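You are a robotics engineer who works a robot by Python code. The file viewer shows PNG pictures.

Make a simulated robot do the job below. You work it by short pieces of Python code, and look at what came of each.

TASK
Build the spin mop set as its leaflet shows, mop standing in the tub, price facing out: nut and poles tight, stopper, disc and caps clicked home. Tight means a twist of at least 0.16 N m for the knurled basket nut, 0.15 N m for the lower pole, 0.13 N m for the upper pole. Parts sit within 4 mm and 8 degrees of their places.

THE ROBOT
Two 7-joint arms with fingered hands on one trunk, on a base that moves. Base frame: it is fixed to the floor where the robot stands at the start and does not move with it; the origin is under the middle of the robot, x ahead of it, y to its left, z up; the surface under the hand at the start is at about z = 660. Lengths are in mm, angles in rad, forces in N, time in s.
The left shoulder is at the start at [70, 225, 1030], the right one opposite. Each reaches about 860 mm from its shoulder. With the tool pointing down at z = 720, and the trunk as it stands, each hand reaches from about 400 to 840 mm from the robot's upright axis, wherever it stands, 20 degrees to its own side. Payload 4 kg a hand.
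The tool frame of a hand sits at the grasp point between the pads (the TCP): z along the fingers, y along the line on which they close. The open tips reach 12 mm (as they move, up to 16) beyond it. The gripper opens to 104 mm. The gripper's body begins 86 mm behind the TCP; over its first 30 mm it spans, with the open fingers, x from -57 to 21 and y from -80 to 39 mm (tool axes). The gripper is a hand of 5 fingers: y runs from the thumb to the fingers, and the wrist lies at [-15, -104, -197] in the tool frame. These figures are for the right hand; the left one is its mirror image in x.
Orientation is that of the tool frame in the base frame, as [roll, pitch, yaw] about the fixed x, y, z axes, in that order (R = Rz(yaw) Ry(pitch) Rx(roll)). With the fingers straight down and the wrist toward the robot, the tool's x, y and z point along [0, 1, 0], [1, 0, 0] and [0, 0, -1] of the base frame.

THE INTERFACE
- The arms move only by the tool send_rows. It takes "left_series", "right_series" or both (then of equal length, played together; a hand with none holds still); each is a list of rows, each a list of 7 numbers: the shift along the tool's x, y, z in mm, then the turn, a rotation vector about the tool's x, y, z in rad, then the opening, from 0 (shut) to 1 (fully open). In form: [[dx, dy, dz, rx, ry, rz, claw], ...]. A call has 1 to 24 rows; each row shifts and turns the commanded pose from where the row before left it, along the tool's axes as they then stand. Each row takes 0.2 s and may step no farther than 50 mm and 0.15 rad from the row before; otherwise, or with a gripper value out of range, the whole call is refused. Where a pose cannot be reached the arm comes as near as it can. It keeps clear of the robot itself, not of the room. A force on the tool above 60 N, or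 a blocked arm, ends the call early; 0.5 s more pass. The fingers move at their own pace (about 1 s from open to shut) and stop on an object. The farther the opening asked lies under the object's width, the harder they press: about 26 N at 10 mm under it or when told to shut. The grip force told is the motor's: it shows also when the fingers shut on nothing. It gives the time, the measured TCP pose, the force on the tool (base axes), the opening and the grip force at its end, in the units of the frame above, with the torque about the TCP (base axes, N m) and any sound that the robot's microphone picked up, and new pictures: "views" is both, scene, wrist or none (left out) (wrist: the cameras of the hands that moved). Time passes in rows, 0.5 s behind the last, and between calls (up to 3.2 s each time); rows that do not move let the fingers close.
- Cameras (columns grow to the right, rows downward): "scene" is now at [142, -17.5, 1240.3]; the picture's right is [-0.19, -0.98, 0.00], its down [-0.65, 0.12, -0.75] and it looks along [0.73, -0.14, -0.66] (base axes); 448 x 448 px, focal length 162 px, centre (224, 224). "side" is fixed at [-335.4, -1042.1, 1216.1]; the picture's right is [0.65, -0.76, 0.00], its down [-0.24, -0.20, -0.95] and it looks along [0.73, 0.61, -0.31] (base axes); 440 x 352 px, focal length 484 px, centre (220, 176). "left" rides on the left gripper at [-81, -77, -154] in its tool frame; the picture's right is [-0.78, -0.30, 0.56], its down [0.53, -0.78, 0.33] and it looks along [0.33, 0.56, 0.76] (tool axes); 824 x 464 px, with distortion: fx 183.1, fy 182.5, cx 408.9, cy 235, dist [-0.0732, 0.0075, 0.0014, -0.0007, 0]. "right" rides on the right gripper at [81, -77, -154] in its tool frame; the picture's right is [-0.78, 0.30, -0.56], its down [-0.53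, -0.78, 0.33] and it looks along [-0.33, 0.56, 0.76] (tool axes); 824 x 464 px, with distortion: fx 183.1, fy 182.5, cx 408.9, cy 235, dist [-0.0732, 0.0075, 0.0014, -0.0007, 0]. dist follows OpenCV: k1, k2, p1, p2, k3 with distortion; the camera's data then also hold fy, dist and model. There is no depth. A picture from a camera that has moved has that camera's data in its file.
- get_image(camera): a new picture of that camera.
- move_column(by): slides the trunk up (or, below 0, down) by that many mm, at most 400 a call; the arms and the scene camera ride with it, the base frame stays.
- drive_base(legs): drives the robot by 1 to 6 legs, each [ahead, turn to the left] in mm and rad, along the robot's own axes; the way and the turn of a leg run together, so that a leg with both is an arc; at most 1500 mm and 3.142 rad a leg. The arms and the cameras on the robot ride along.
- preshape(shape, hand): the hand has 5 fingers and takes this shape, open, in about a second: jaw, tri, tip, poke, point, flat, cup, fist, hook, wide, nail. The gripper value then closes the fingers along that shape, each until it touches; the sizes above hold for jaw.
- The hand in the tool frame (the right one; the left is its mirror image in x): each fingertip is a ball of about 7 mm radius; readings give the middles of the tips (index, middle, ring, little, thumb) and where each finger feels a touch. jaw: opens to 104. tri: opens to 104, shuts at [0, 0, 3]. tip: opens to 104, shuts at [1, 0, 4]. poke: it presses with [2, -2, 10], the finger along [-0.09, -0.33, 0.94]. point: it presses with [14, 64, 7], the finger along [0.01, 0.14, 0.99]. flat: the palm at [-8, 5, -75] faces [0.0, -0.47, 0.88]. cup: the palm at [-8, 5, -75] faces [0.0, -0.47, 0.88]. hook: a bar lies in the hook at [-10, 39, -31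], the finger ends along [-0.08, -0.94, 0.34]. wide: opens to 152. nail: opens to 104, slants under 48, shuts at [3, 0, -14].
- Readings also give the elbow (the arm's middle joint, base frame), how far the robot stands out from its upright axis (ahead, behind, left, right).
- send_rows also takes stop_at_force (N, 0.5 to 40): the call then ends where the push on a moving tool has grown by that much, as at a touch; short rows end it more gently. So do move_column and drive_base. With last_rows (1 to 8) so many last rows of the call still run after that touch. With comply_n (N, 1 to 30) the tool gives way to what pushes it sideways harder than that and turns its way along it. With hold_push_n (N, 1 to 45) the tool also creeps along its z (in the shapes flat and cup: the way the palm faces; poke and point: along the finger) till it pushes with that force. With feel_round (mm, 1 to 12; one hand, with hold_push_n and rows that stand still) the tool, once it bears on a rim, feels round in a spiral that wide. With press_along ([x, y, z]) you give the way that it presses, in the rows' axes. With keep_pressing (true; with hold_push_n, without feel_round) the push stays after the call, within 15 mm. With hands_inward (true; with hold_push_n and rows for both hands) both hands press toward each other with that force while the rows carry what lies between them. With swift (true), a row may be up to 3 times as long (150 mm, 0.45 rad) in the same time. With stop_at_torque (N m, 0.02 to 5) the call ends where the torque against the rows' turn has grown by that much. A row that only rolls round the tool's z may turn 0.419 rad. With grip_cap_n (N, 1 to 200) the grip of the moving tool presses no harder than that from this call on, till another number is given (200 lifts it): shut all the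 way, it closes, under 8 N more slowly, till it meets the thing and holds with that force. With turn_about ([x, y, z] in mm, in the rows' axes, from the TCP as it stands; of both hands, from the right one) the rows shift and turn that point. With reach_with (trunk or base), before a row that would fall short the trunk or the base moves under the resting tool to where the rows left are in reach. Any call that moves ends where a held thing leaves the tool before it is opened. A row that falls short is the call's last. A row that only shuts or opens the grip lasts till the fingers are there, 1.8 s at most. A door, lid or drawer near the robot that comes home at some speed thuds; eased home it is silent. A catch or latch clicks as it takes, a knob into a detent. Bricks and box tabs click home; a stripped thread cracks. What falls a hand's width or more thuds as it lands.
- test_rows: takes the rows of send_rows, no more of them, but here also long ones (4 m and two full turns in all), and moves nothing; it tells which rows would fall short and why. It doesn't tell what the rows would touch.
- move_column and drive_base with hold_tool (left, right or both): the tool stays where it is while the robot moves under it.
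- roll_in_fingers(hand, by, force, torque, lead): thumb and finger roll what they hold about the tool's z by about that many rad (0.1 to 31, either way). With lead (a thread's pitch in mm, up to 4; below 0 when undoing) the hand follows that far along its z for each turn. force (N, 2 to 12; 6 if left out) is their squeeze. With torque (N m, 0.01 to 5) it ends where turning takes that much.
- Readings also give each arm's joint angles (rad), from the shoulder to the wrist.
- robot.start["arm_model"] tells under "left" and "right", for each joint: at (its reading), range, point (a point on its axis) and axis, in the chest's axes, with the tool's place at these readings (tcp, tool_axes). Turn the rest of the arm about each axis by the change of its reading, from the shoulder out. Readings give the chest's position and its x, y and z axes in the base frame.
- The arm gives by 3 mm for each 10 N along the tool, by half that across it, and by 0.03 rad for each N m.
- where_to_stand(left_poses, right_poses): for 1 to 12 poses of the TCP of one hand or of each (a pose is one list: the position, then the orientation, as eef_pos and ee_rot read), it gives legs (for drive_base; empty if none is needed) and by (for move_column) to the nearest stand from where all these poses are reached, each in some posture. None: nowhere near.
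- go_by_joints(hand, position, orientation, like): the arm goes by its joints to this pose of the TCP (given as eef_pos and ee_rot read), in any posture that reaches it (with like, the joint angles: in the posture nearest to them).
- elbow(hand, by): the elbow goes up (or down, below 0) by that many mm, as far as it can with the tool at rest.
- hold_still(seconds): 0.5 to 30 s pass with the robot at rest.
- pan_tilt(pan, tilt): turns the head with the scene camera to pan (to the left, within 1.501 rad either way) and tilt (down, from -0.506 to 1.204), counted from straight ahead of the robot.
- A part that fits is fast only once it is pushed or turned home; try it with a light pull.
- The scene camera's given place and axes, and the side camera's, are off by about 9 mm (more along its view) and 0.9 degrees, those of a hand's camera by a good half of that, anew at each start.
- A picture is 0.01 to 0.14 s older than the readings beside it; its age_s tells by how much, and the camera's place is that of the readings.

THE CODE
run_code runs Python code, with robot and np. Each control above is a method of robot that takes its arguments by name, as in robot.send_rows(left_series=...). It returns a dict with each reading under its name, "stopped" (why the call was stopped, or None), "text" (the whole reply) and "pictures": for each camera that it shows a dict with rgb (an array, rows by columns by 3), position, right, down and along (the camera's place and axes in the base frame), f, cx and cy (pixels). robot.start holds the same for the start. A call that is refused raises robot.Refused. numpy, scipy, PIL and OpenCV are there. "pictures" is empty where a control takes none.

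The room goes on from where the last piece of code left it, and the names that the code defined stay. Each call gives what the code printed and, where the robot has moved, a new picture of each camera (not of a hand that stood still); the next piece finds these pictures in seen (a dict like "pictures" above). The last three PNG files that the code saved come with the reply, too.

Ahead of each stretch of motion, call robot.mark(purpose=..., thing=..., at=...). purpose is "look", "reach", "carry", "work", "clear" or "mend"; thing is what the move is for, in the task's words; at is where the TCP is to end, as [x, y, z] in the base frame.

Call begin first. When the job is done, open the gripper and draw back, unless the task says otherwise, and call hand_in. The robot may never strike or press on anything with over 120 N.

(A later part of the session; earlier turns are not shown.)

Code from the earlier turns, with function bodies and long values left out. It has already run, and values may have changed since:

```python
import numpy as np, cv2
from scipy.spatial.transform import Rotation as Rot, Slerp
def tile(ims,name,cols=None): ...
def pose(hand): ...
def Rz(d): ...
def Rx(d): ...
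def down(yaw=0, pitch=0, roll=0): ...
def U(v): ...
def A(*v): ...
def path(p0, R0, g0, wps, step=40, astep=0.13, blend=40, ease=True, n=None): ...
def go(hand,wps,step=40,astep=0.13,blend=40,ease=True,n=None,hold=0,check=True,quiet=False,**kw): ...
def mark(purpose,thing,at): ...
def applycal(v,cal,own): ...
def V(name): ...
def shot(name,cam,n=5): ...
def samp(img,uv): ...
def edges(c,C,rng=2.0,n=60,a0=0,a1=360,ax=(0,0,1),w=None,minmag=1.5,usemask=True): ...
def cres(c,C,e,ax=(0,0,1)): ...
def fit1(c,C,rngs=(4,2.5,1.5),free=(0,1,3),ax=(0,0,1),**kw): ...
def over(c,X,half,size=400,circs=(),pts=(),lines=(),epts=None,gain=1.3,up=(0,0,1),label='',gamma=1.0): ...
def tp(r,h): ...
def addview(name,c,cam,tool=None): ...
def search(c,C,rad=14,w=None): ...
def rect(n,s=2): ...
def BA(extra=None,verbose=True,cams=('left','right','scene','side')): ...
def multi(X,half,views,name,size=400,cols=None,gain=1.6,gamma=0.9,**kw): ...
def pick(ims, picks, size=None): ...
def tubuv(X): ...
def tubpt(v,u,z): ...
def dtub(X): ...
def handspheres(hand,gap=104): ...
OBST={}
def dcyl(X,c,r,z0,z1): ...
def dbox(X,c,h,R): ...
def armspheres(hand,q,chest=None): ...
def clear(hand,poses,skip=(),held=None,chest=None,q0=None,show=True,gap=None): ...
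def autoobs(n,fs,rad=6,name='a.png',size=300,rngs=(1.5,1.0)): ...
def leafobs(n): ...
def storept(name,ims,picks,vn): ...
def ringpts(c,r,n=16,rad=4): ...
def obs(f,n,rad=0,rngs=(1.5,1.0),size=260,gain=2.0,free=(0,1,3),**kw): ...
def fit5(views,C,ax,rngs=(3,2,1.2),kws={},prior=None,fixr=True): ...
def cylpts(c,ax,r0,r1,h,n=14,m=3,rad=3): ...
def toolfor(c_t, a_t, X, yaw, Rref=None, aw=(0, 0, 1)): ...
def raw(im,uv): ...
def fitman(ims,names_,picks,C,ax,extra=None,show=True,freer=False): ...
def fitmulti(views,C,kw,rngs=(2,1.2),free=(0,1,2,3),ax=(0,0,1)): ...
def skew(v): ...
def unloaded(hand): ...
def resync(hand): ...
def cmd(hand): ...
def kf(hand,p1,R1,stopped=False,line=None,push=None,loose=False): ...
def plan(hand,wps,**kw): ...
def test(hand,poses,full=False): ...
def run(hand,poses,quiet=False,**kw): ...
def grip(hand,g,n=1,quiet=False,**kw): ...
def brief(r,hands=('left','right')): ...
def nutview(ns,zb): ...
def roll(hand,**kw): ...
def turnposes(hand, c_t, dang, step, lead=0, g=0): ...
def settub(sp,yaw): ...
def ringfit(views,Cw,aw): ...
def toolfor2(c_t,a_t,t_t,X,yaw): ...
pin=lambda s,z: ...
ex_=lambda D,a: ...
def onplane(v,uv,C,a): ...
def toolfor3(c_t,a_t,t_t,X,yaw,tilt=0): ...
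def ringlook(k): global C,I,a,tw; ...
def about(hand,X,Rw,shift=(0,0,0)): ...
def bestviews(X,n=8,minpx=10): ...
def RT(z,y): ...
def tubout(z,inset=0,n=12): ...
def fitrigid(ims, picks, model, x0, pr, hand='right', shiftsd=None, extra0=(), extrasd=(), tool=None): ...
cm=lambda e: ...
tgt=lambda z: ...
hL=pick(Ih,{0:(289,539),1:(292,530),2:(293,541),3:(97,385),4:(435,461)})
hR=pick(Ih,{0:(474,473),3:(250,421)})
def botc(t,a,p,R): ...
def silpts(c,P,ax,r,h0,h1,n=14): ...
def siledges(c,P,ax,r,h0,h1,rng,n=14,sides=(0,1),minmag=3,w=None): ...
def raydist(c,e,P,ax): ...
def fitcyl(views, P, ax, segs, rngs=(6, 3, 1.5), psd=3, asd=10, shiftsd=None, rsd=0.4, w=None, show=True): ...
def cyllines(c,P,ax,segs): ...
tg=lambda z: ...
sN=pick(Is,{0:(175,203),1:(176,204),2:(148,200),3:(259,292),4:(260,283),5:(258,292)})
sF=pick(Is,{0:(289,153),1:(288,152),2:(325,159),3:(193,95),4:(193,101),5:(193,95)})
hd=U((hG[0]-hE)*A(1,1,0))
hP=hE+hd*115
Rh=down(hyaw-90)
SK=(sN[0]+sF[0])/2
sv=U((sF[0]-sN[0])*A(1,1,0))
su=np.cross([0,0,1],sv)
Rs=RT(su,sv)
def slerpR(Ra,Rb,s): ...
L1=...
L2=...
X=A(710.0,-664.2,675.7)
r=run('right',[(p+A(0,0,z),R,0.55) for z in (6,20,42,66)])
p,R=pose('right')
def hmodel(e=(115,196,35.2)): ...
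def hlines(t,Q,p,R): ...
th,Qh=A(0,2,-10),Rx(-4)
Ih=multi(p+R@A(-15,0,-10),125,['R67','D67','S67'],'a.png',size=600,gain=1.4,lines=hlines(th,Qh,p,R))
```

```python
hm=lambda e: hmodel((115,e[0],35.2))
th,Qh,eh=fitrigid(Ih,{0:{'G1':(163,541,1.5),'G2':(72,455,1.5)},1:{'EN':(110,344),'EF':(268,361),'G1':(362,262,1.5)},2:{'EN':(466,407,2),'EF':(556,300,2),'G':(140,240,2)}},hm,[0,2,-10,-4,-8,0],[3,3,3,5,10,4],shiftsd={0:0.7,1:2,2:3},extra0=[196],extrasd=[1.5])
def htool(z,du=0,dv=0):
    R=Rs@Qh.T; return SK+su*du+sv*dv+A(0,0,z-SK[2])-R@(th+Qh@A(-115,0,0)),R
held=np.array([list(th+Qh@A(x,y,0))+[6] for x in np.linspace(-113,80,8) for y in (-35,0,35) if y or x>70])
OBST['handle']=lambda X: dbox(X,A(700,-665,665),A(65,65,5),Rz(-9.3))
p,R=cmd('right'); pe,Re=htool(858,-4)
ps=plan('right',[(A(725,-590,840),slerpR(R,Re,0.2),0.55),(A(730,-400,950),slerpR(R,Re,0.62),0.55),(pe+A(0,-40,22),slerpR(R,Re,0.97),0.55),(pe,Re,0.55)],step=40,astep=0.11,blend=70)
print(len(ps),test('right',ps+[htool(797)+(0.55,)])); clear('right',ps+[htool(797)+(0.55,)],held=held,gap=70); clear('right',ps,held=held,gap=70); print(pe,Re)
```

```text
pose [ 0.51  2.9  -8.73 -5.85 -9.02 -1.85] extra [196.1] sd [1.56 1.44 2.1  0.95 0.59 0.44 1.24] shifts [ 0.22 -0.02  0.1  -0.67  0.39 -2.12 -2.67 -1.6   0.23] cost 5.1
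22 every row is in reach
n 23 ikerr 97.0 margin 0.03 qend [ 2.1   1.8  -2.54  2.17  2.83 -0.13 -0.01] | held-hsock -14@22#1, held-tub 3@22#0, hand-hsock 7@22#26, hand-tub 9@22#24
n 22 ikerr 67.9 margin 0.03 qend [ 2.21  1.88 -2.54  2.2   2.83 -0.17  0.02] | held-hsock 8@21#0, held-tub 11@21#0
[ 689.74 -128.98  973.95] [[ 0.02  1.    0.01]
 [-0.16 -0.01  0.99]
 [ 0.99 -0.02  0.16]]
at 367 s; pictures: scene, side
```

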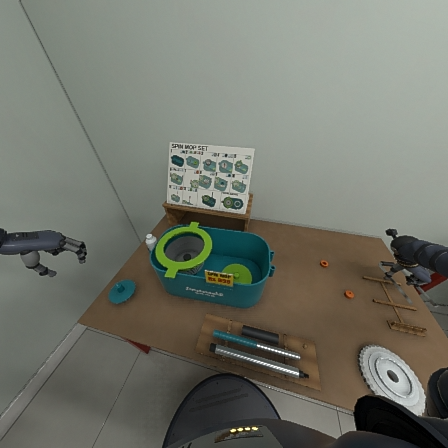

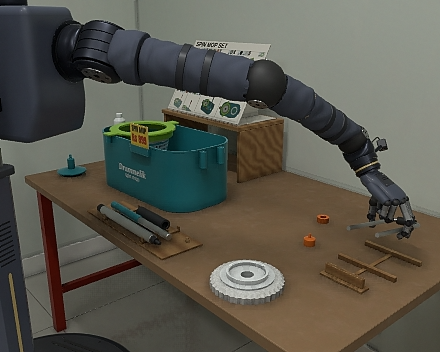

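```python
r=run('right',ps+[ps[-1]]); print(r['right_fingertips'],r['right_elbow'])
shot('R68','right'); shot('D68','side'); shot('S68','scene'); shot('L68','left')
p,R=pose('right')
hs=[tuple(sN[0])+(9.5,),tuple(sF[0])+(9.5,)]
Ih=multi(SK+A(0,0,95),130,['R68','D68','S68','L68'],'a.png',size=700,cols=2,gain=1.5,lines=hlines(th,Qh,p,R),circs=hs)
```

```text
| right joints allow a turn about the tool's z of: [3.142, -2.967]
right p [691.8, -129.4, 975.6] z [0.013, 0.987, 0.158] yaw -0.6 F [-0.6, 0.0, -0.9] T [0.0, 0.04, 0.02] gap 62.7 gf 15.4
    q [-0.126, 0.279, 0.457, 1.979, 1.759, -0.958, 0.517] t 374.0 chest z 1143.2 touch [[10.4, 42.7, -8.4], [-7.9, 42.8, -11.7], None, None, [0.5, -35.3, -4.9]]
    cmd [ 689.98 -129.05  974.16]
[[9.1, 43.0, 4.6], [-9.0, 34.7, 3.1], [-26.3, -3.7, -66.3], [-37.4, -5.3, -70.7], [-0.2, -39.3, 3.1]] [289.7, -304.5, 829.0]
at 374 s; pictures: scene, right, side, a.png
```

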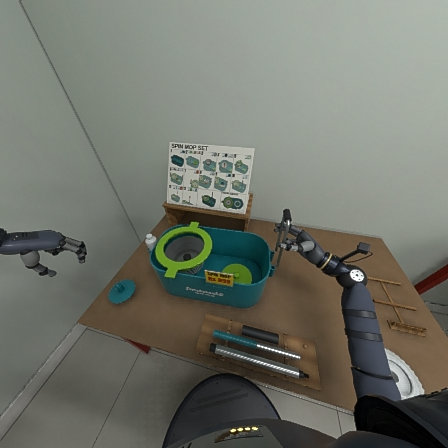

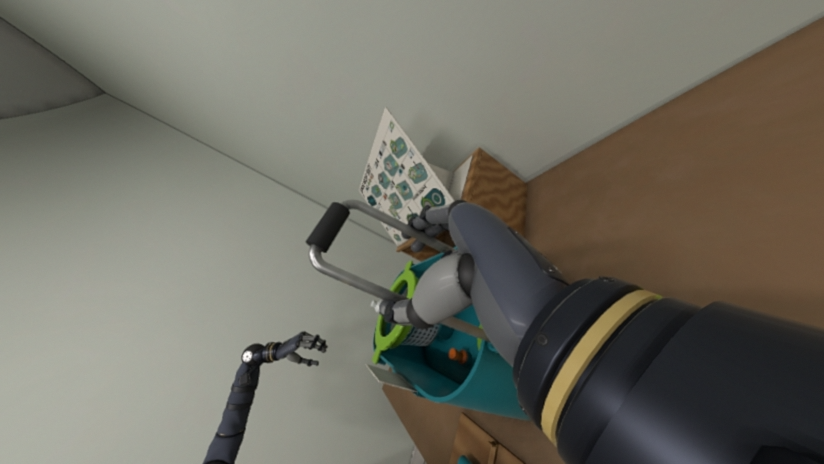

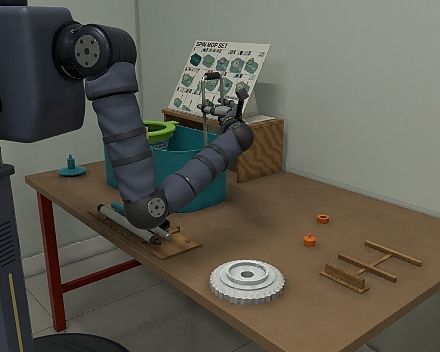

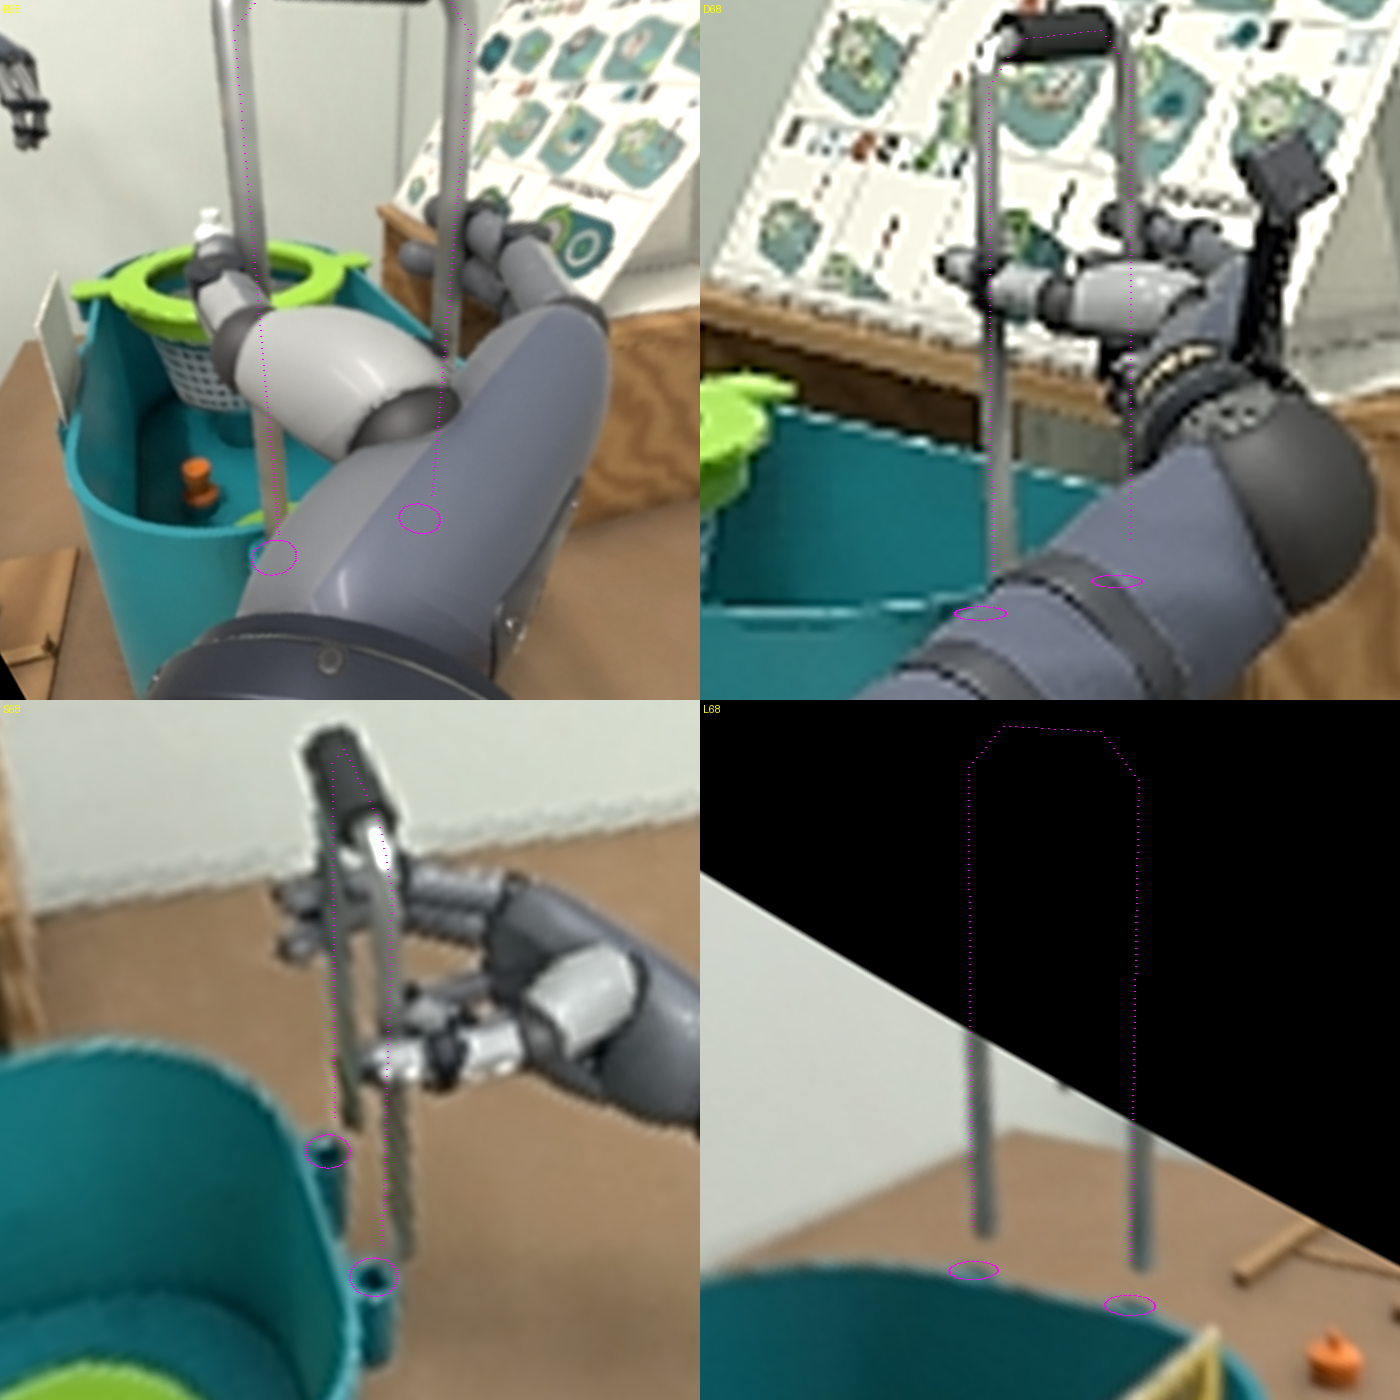

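```python
eN=pick(Ih,{3:(440,571),2:(403,560)}); eF=pick(Ih,{3:(287,538),2:(352,428)}); print(eN,eF)
p,R=pose('right'); upv=U(A(0,0.035,1))
PN,aN=fitcyl(['R68','D68','S68','L68'],eN[0],upv,{'R68':[(5,15,65),(5,130,175)],'D68':[(5,15,95),(5,130,175)],'S68':[(5,5,90),(5,135,175)],'L68':[(5,4,45)]},rngs=(4,2.5,1.5),asd=3)
PF,aF=fitcyl(['R68','D68','S68','L68'],eF[0],upv,{'R68':[(5,70,100),(5,130,175)],'D68':[(5,135,175)],'S68':[(5,5,100)],'L68':[(5,4,65)]},rngs=(4,2.5,1.5),asd=3)
I=[over(V(n),SK+A(0,0,60),85,600,gain=1.6,lines=cyllines(V(n),PN,aN,[(5,0,180)])+cyllines(V(n),PF,aF,[(5,0,180)]),circs=hs) for n in ['R68','D68','S68','L68']]; tile(I,'a.png',2)
print(np.linalg.norm(PN-PF),PN-sN[0],PF-sF[0])
```

```text
(array([ 657.64, -141.56,  851.85]), [3.866164189486494, 3.7163127941046556]) (array([ 726.98, -148.99,  853.25]), [1.0451495228420478, 0.9763943570215078])
cyl [ 658.06 -141.31  851.84] [0.009, 0.06, 0.998] sd [0.63 1.15 0.07 0.2 ] shifts [[-0.2, 0.0, -0.0, -0.1], [0.4, -0.5, 0.0, -0.1], [-0.3, -1.0, 0.1, -0.4], [0.2, 0.1, -0.0, -0.8]] {('R68', 0): (21, 0.2), ('R68', 1): (28, 0.08), ('D68', 0): (26, 0.15), ('D68', 1): (24, 0.19), ('S68', 0): (28, 0.11), ('S68', 1): (25, 0.09), ('L68', 0): (28, 0.12)}
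cyl [ 727.46 -148.43  853.23] [0.004, 0.051, 0.999] sd [1.08 1.15 0.43 0.48] shifts [[-0.1, 0.1, -0.0, -0.2], [0.2, -0.3, 0.0, 0.0], [-0.1, -0.6, 0.0, -0.4], [0.1, 0.0, -0.0, -0.6]] {('R68', 1): (23, 0.08), ('D68', 0): (22, 0.2), ('S68', 0): (25, 0.09), ('L68', 0): (28, 0.1)}
69.7799151840495 [ -0.51 -11.46   8.62] [  0.04 -10.85   9.94]
at 374 s; pictures: a.png
```

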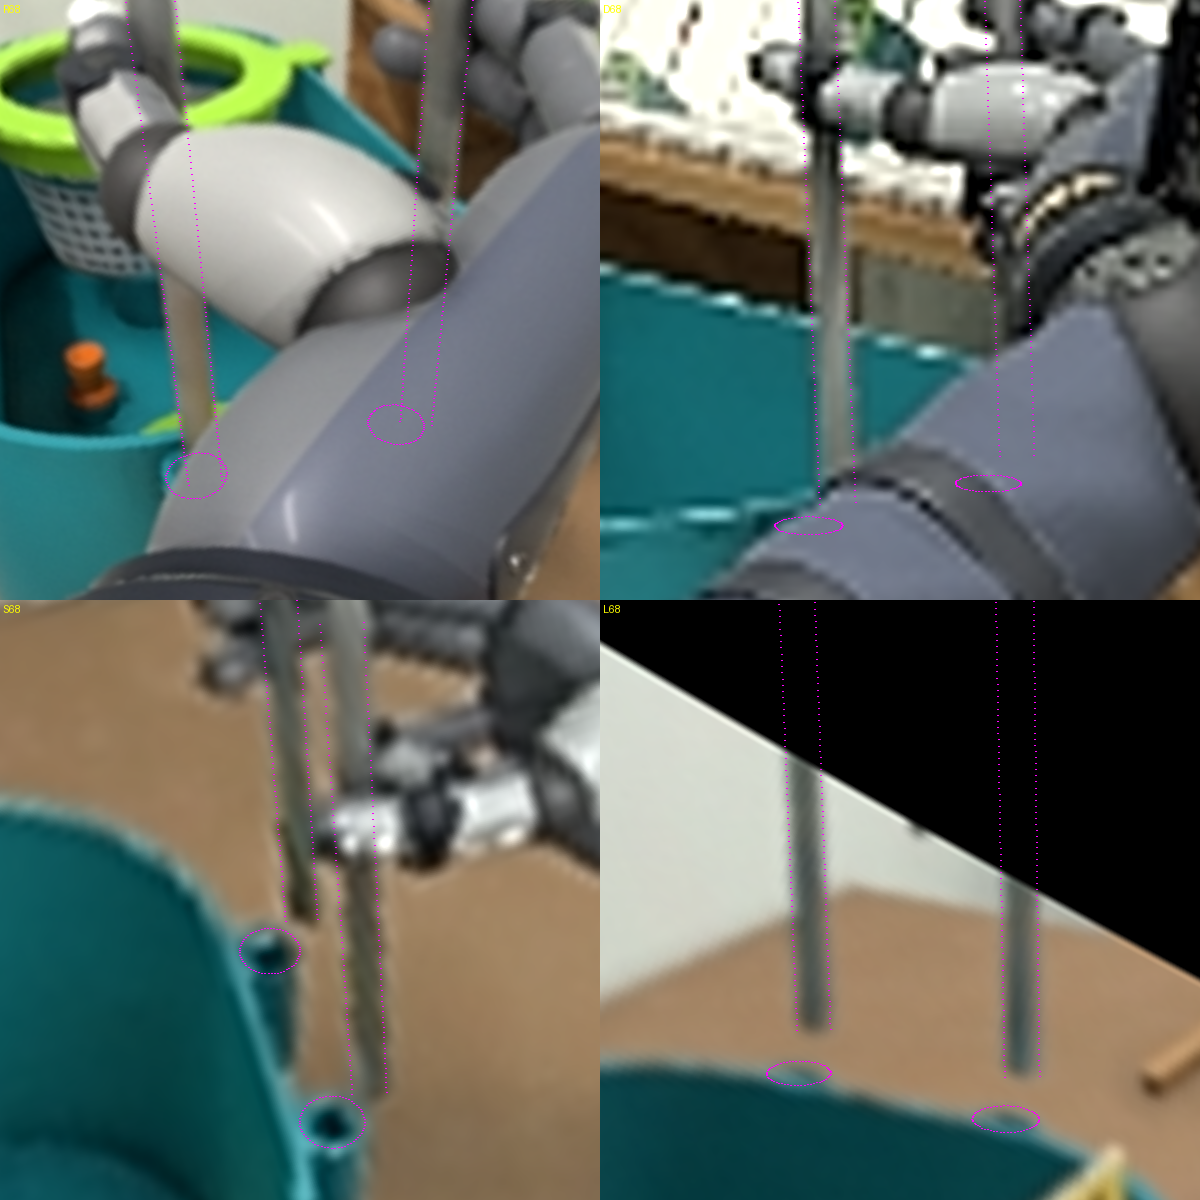

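```python
def sethandle(PN,PF,a):
    global th,Qh
    p,R=pose('right'); a=U(a); y=PF-PN; y=U(y-a*(y@a)); Mw=np.array([a,y,np.cross(a,y)]).T; Qh=R.T@Mw; th=R.T@((PN+PF)/2+a*115-p); print(th,np.degrees(Rot.from_matrix(Qh).as_rotvec()))
sethandle(PN,PF,aN*0.8+aF*0.2)
off=cmd('right')[0]-pose('right')[0]; print(off)
pe,Re=htool(849); pe=pe+off*0.7
r=go('right',[(pe,Re,0.55)],n=3,hold=1)
shot('R69','right'); shot('D69','side'); shot('S69','scene'); shot('L69','left')
p,R=pose('right'); M=hmodel(); PN,PF=[p+R@(th+Qh@M[k]) for k in ('EN','EF')]; aN=aF=R@Qh[:,0]
Ih=[over(V(n),SK+A(0,0,20),55,600,gain=1.6,lines=cyllines(V(n),PN,aN,[(5,0,180)])+cyllines(V(n),PF,aF,[(5,0,180)]),circs=hs) for n in ['R69','D69','S69','L69']]; tile(Ih,'a.png',2)
```

```text
[-6.73  2.11 -9.96] [ -5.33 -12.39  -1.25]
[-1.82  0.35 -1.44]
  | right joints allow a turn about the tool's z of: [3.142, -2.967]
right p [690.3, -126.6, 972.6] z [0.021, 0.977, 0.212] yaw -1.1 F [0.0, 0.4, -0.5] T [0.04, -0.01, 0.02] gap 63.0 gf 14.9
    q [-0.124, 0.229, 0.456, 1.962, 1.791, -0.953, 0.469] t 375.3 chest z 1143.2 touch [[9.8, 42.8, -8.1], [-7.5, 42.8, -12.2], None, None, [-0.5, -35.7, -4.8]]
    cmd [ 689.98 -125.51  972.01]
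at 375 s; pictures: scene, right, side, a.png
```

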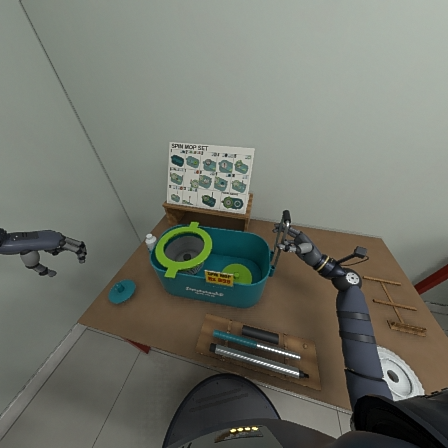

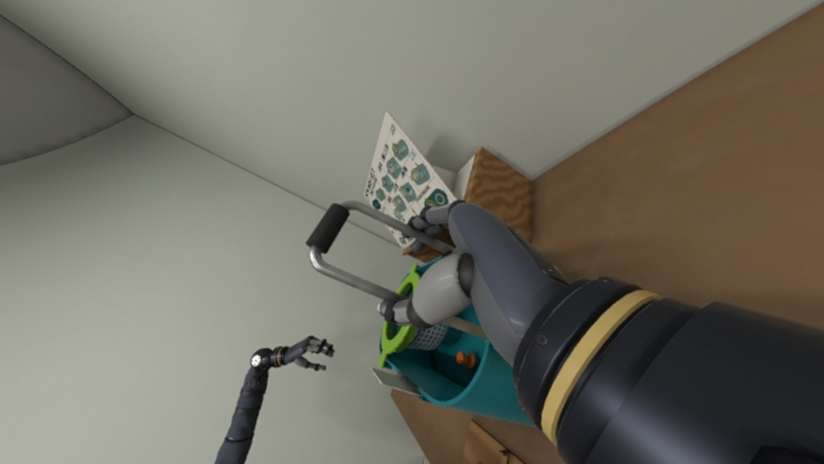

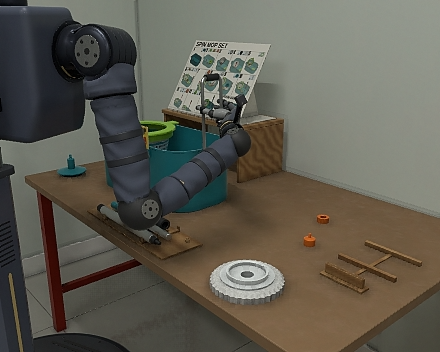

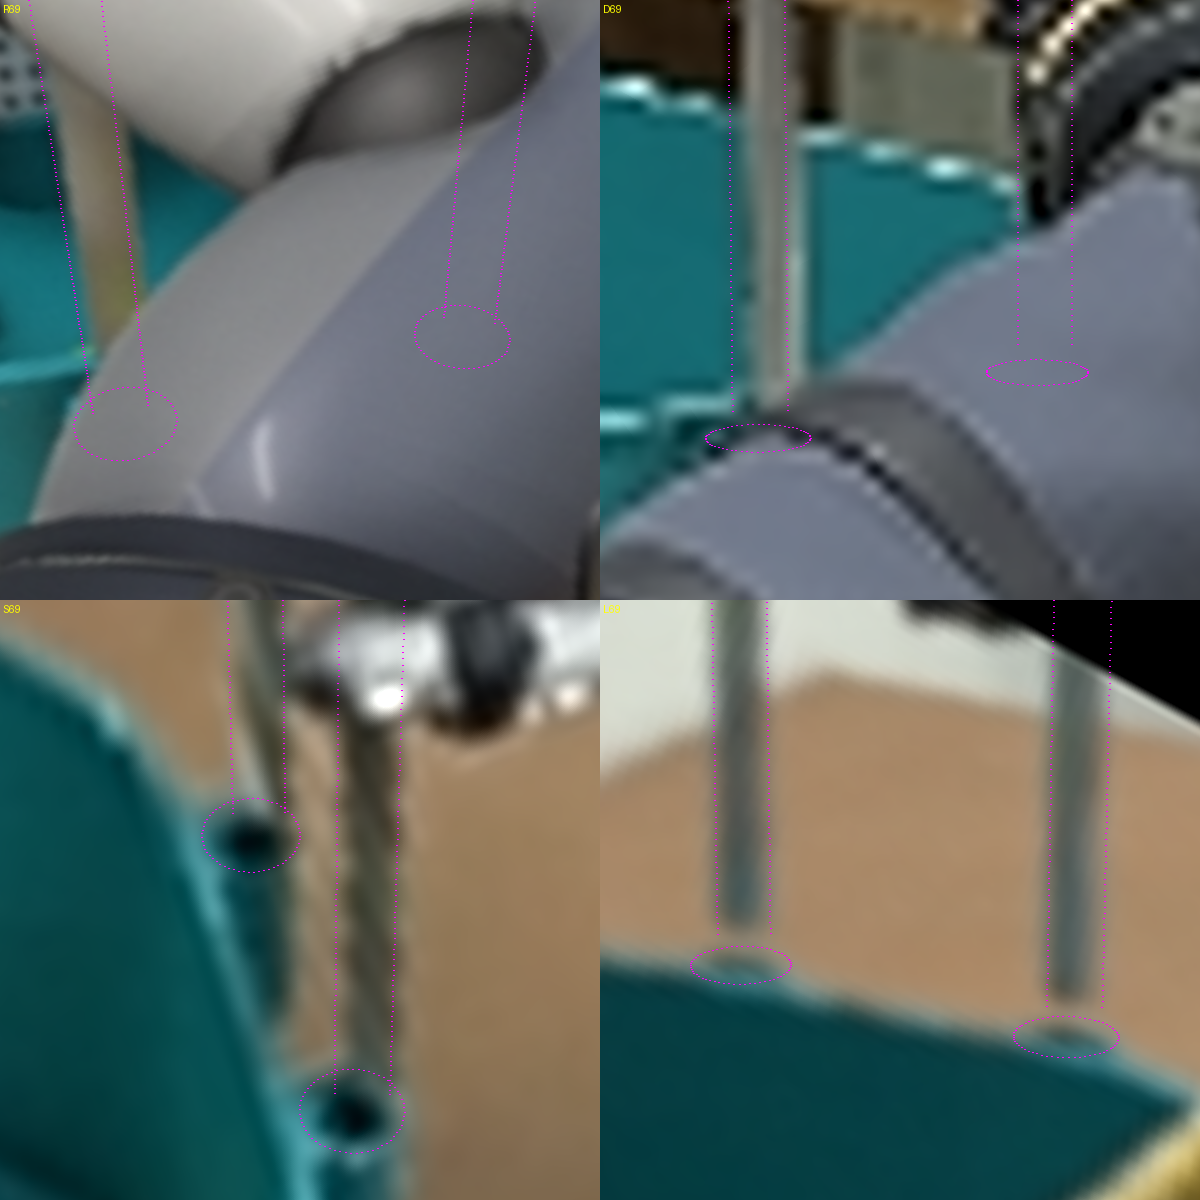

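```python
p,R=cmd('right'); d=A(-0.9,3.2,0)
ps=[(p+d+A(0,0,-z),R,0.55) for z in (0.5,2.5,5,7.5,10,13,16,19)]
r=run('right',ps,stop_at_force=2.5)
shot('R70','right'); shot('D70','side'); shot('S70','scene'); shot('L70','left')
p,R=pose('right'); M=hmodel(); PN,PF=[p+R@(th+Qh@M[k]) for k in ('EN','EF')]; aN=aF=R@Qh[:,0]; print(PN,PF)
Ih=[over(V(n),SK+A(0,0,20),55,600,gain=1.6,circs=hs) for n in ['D70','S70','L70']]; tile(Ih,'a.png',3)
```

```text
| right joints allow a turn about the tool's z of: [3.142, -2.793]
right p [689.6, -122.6, 953.5] z [0.023, 0.976, 0.217] yaw -1.2 F [-0.3, -0.2, 0.3] T [-0.01, -0.05, 0.02] gap 63.6 gf 15.9
    q [-0.143, 0.216, 0.435, 1.92, 1.836, -0.944, 0.386] t 377.4 chest z 1143.6 touch [[9.0, 42.8, -11.1], [-7.8, 42.8, -12.3], None, None, [0.4, -36.0, -5.1]]
    cmd [ 689.23 -122.38  953.15]
[ 656.85 -126.64  829.65] [ 726.77 -134.79  829.85]
at 377 s; pictures: scene, right, side, a.png
```

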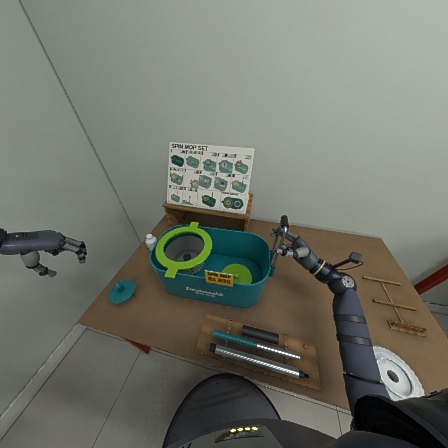

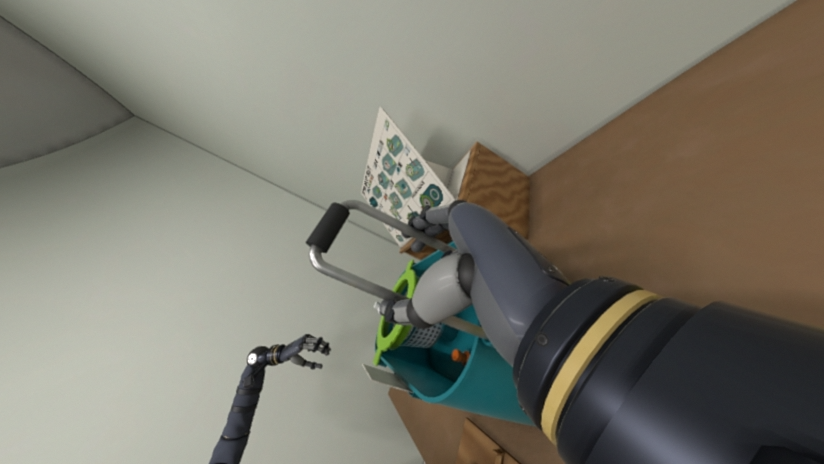

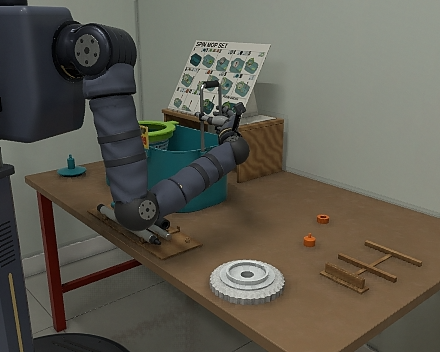

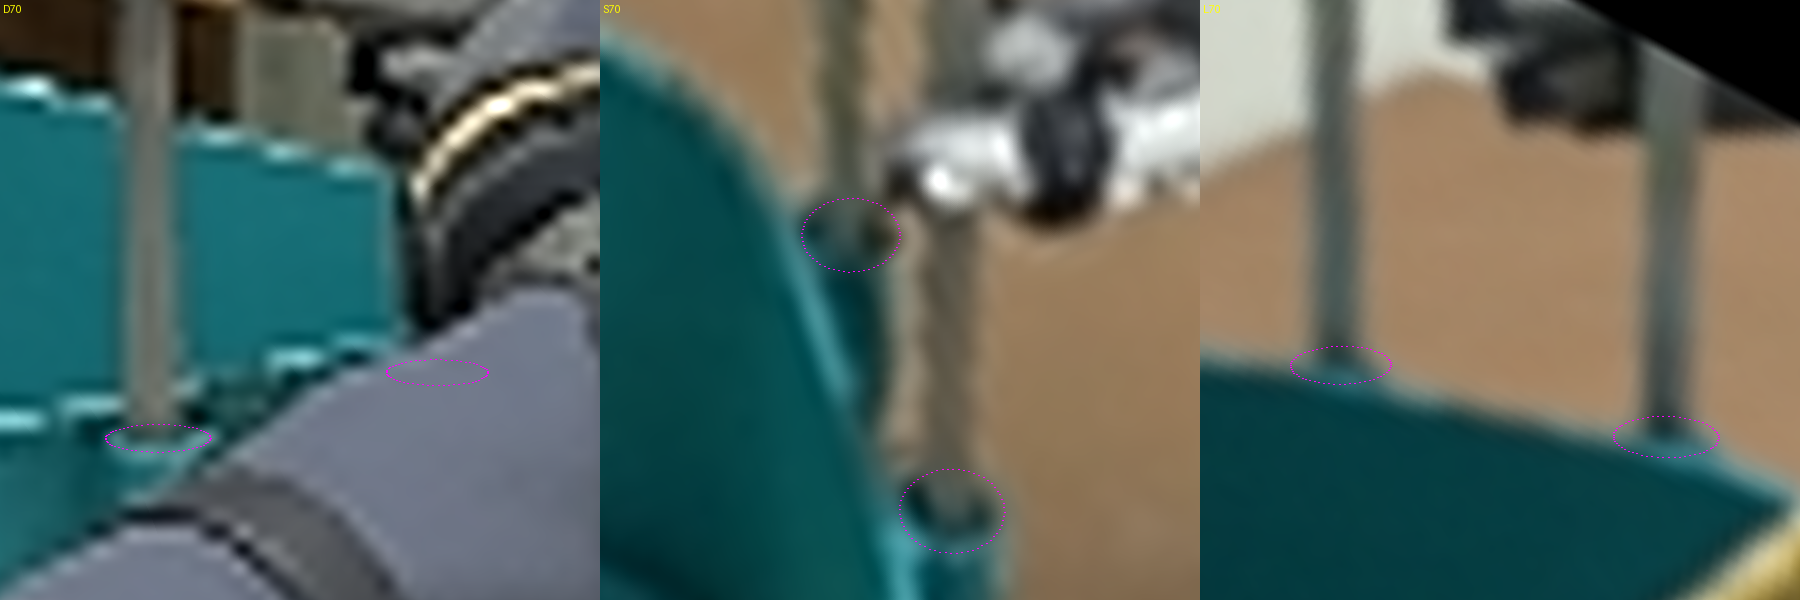

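```python
p,R=cmd('right'); d=A(0,-0.6,0)
ps=[(p+d+A(0,0,-z),R,0.55) for z in (5,10,15,20,24,27,29.5,32,34,36,38,40,42)]
r=run('right',ps,stop_at_force=3.5); print(r['right_elbow'])
shot('R71','right'); shot('D71','side'); shot('S71','scene'); shot('L71','left')
p,R=cmd('right'); PN,PF=[p+R@(th+Qh@M[k]) for k in ('EN','EF')]; print(PN,PF)
Ih=[over(V(n),SK+A(0,0,55),120,600,gain=1.6,circs=hs,lines=hlines(th,Qh,p,R)) for n in ['D71','S71','R71']]; tile(Ih,'a.png',3)
```

```text
| right joints allow a turn about the tool's z of: [3.316, -2.094]
  | stopped in row 12 (right hand): the force on the tool changed by as much as was asked; the commanded pose now lies on the row's line, as far along as the tool got
right p [690.3, -121.7, 917.6] z [0.023, 0.976, 0.217] yaw -1.2 F [-0.1, 0.6, 2.0] T [-0.02, 0.06, -0.03] gap 62.7 gf 15.8
    q [-0.168, 0.223, 0.398, 1.826, 1.925, -0.935, 0.239] t 380.4 chest z 1143.3 touch [[8.6, 43.3, -10.9], [-8.2, 42.9, -11.7], None, None, [0.8, -36.4, -4.5]]
    cmd [ 689.74 -122.41  917.6 ]
[271.3, -285.2, 826.1]
[ 656.73 -126.69  793.83] [ 726.68 -134.62  793.88]
at 380 s; pictures: scene, right, side, a.png
```

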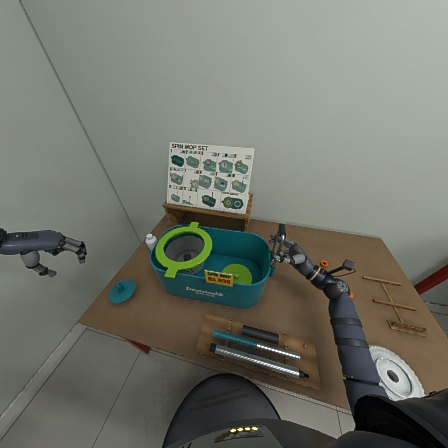

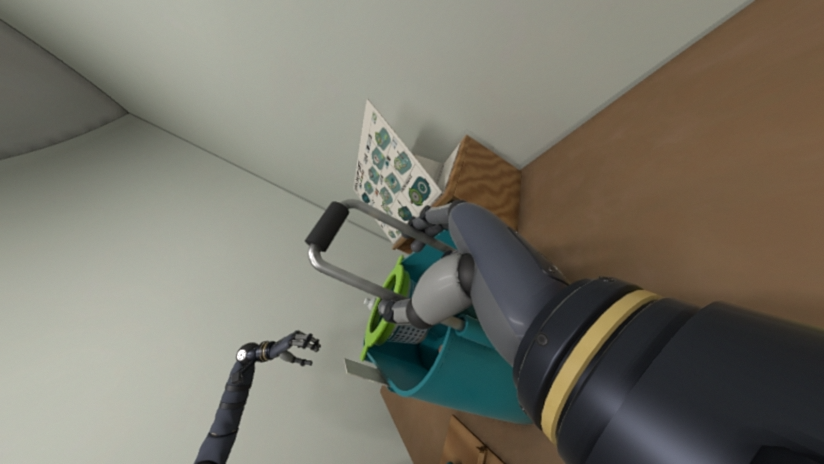

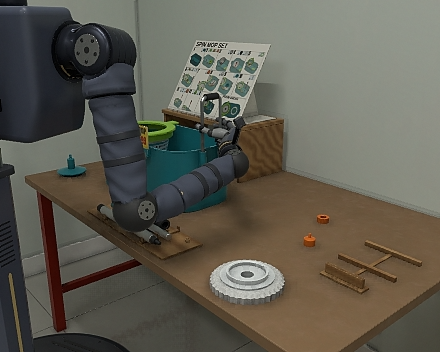

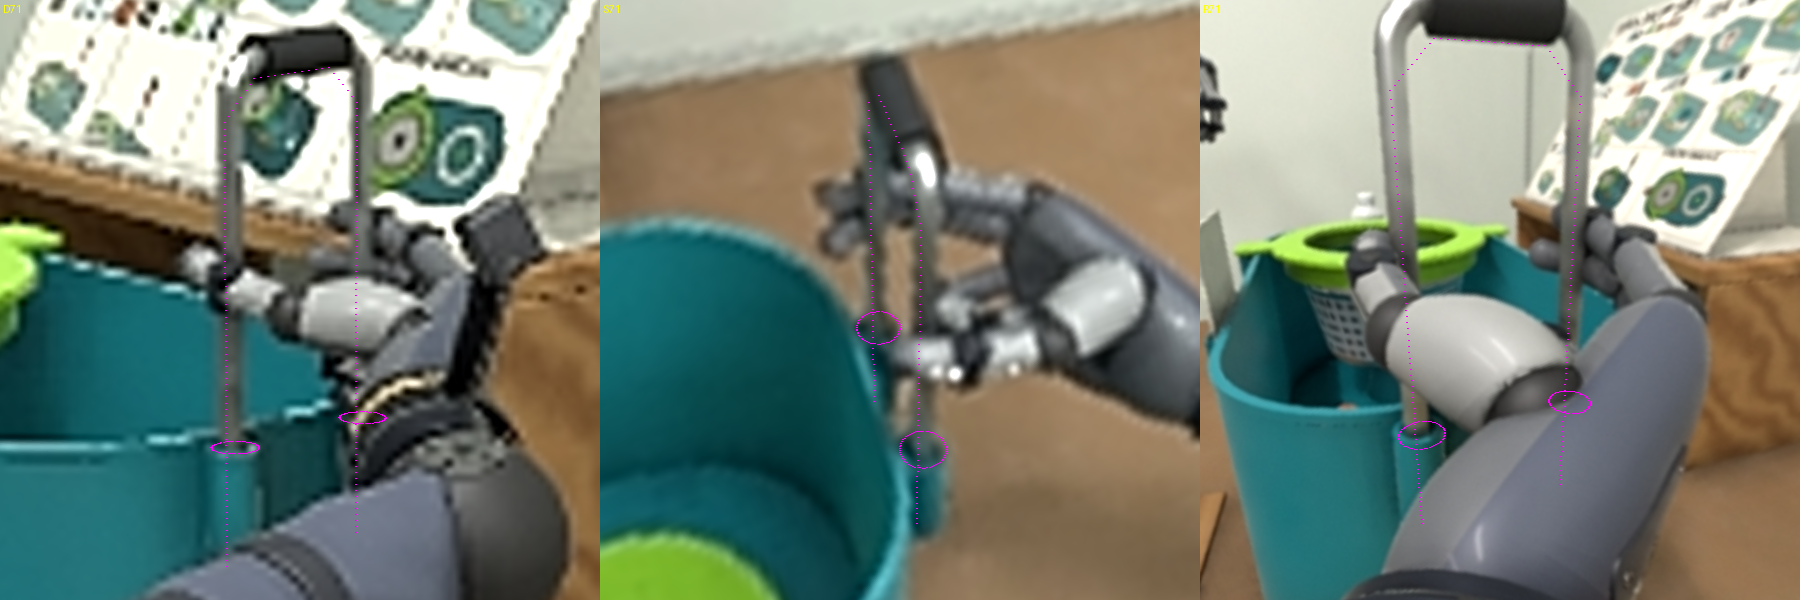

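```python
In=multi(A(655,-480,675),32,['R54','R55','R56','R65','R67','R42','R26','D71'],'a.png',size=420,cols=4,gain=1.3)
```

```text
at 380 s; pictures: a.png
```

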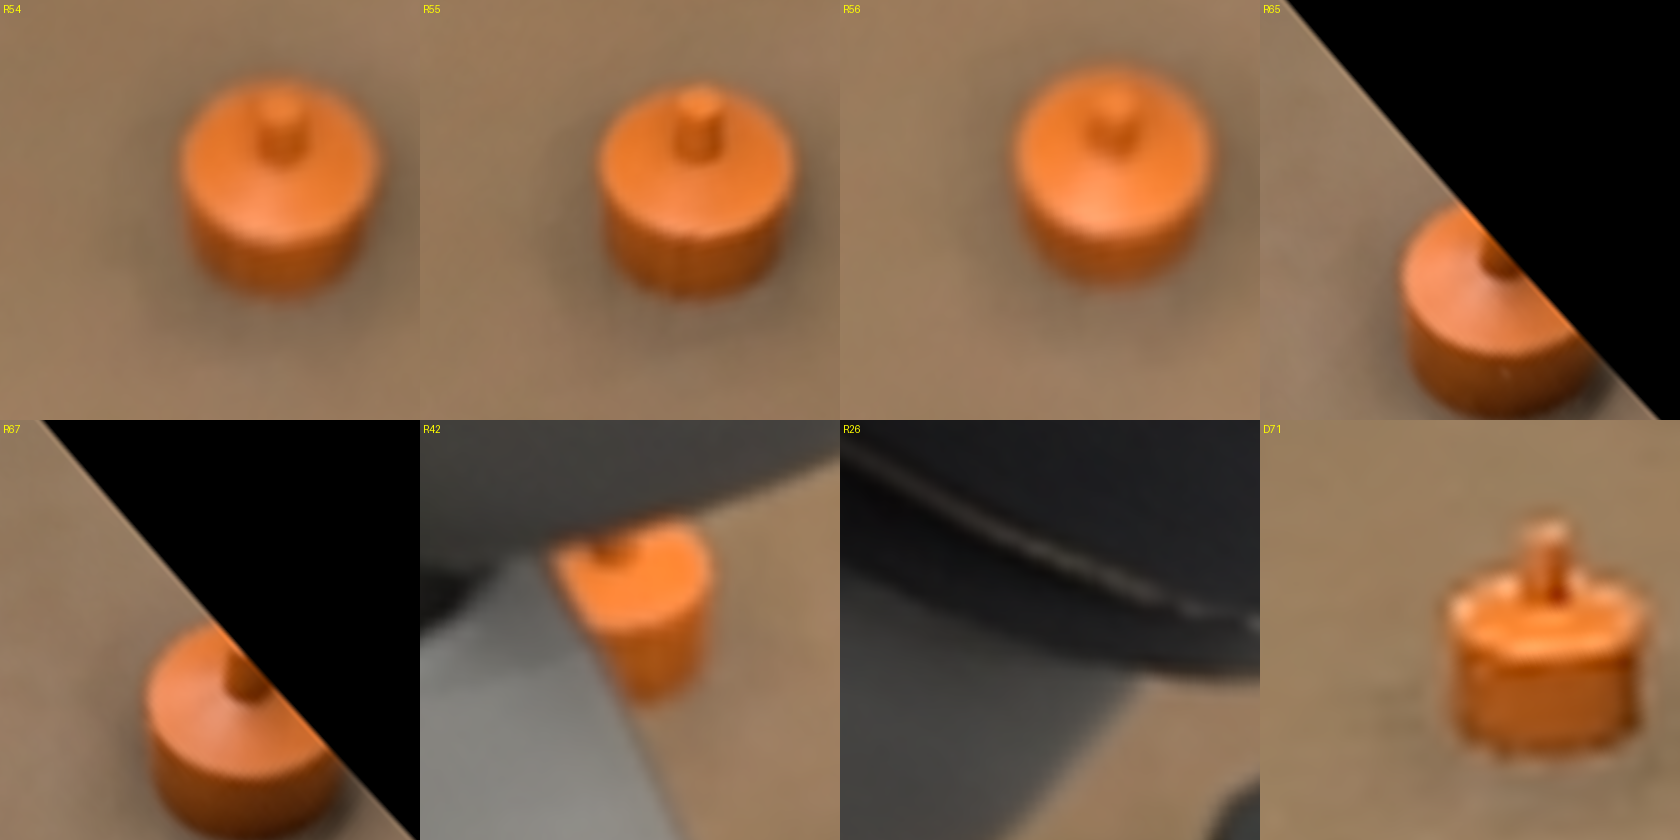

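```python
nT=pick(In,{0:(281,108),1:(279,101),2:(272,103),7:(287,112)}); nS=pick(In,{0:(279,160),1:(276,162),2:(272,152),3:(243,274),4:(248,279),7:(287,194)}); print(nT,nS)
NZ=A(nS[0][0],nS[0][1],0)
I=multi(nS[0],28,['R54','R55','R65','D71'],'a.png',size=420,cols=4,gain=1.3,circs=[tuple(nS[0])+(14.7,),(NZ[0],NZ[1],660,14.7)])
OBST['uh']=lambda X: dbox(X,A(693,-133.7,905),A(41,8,105),Rz(-6.4))
OBST['collar']=lambda X: dcyl(X,(820.3,-440.5),17,660,673)
p,R=cmd('right'); Rn=down(-20); pn=NZ-Rn@A(0,1,0)
ps0=[(p,R,0.75),(p,R,0.9),(p+R@A(0,1,-6),R,1.0)]
ps1=path(ps0[-1][0],R,1.0,[(p+R@A(0,2,-75),R,1.0),(A(680,-380,850),slerpR(R,Rn,0.55),0.7),(pn+A(0,6,760),slerpR(R,Rn,0.97),0.5),(pn+A(0,0,715),Rn,0.5)],step=40,astep=0.12,blend=50)
print(len(ps1),test('right',ps0+ps1+[(pn+A(0,0,674),Rn,0.5)])); clear('right',ps0+ps1)
```

```text
(array([ 669.56, -484.99,  686.65]), [4.472336365712267, 2.0269452313810503, 5.60259160055611, 2.193412932846142]) (array([ 668.4 , -485.14,  674.32]), [5.55241609163974, 2.1844486313273688, 2.3491836867154996, 7.7444898252403265, 7.513154987746125, 7.848164124080231])
18 every row is in reach
n 21 ikerr 0.1 margin 0.51 qend [-0.57  0.86  0.47  1.72  0.63 -0.89  0.57] | hand-uh -7@0#9, hand-hsock 9@0#27, hand-tub 12@1#25, hand-table 44@20#0
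at 380 s; pictures: scene, side, a.png
```

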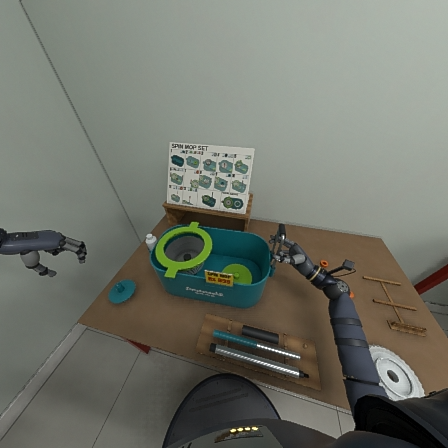

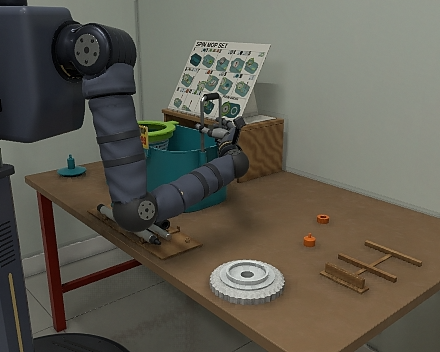

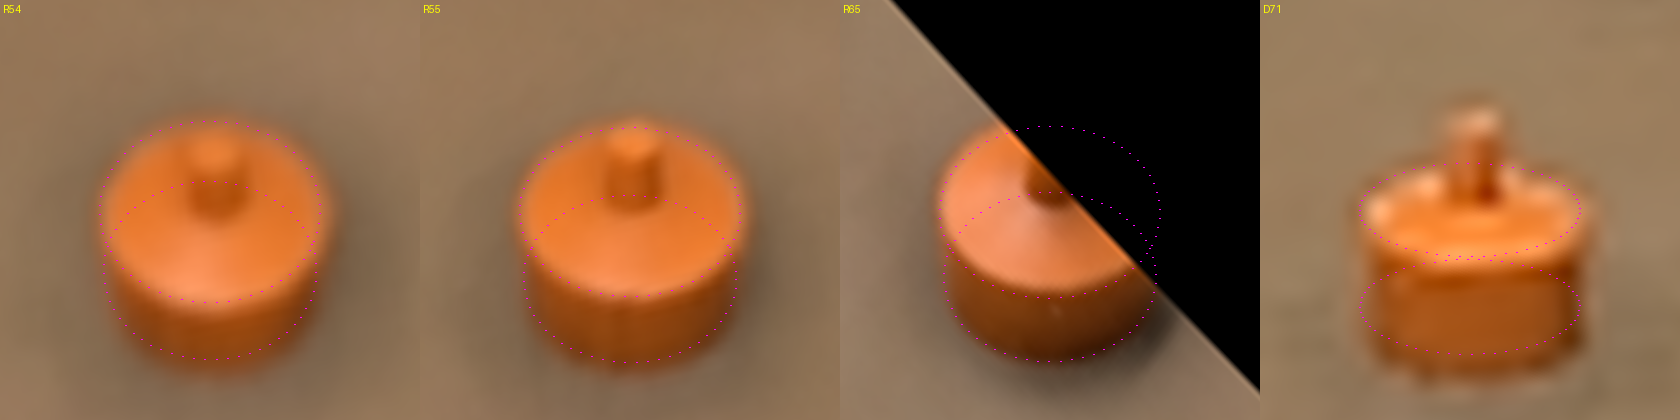

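```python
mark('clear','handle',ps1[1][0])
r=run('right',ps0+ps1[:2],quiet=True)
mark('reach','nozzle cap',pn+A(0,0,673))
r=run('right',ps1[2:]); print(r['right_elbow'])
shot('R72','right'); shot('D72','side'); shot('S72','scene'); shot('L72','left')
Cn,e,rms=fit1(V('R72'),np.r_[nS[0],15],rngs=(3,2,1.2),free=(0,1,3),a0=0,a1=360); print(Cn,rms,len(e))
I=multi(nS[0],35,['R72','D72'],None,size=500,gain=1.3,circs=[tuple(nS[0])+(15,),(NZ[0],NZ[1],659,15)])
tile(I+multi(SK+A(0,0,55),125,['D72','S72','L72'],None,size=500,gain=1.5,circs=hs),'a.png',3)
```

```text
| right joints allow a turn about the tool's z of: [3.491, -3.142]
right p [666.7, -485.2, 713.8] z [-0.001, -0.002, -1.0] yaw -19.9 F [0.6, 0.3, 0.0] T [0.03, -0.01, -0.03] gap 52.7 gf 0.0
    q [-0.557, 0.834, 0.478, 1.721, 0.623, -0.899, 0.532] t 386.8 chest z 1143.3
    cmd [ 667.35 -484.85  714.78]
[254.7, -466.9, 954.4]
[ 667.59 -485.54  674.32   14.88] 0.14267940216121233 58
at 387 s; pictures: scene, right, side, a.png
```

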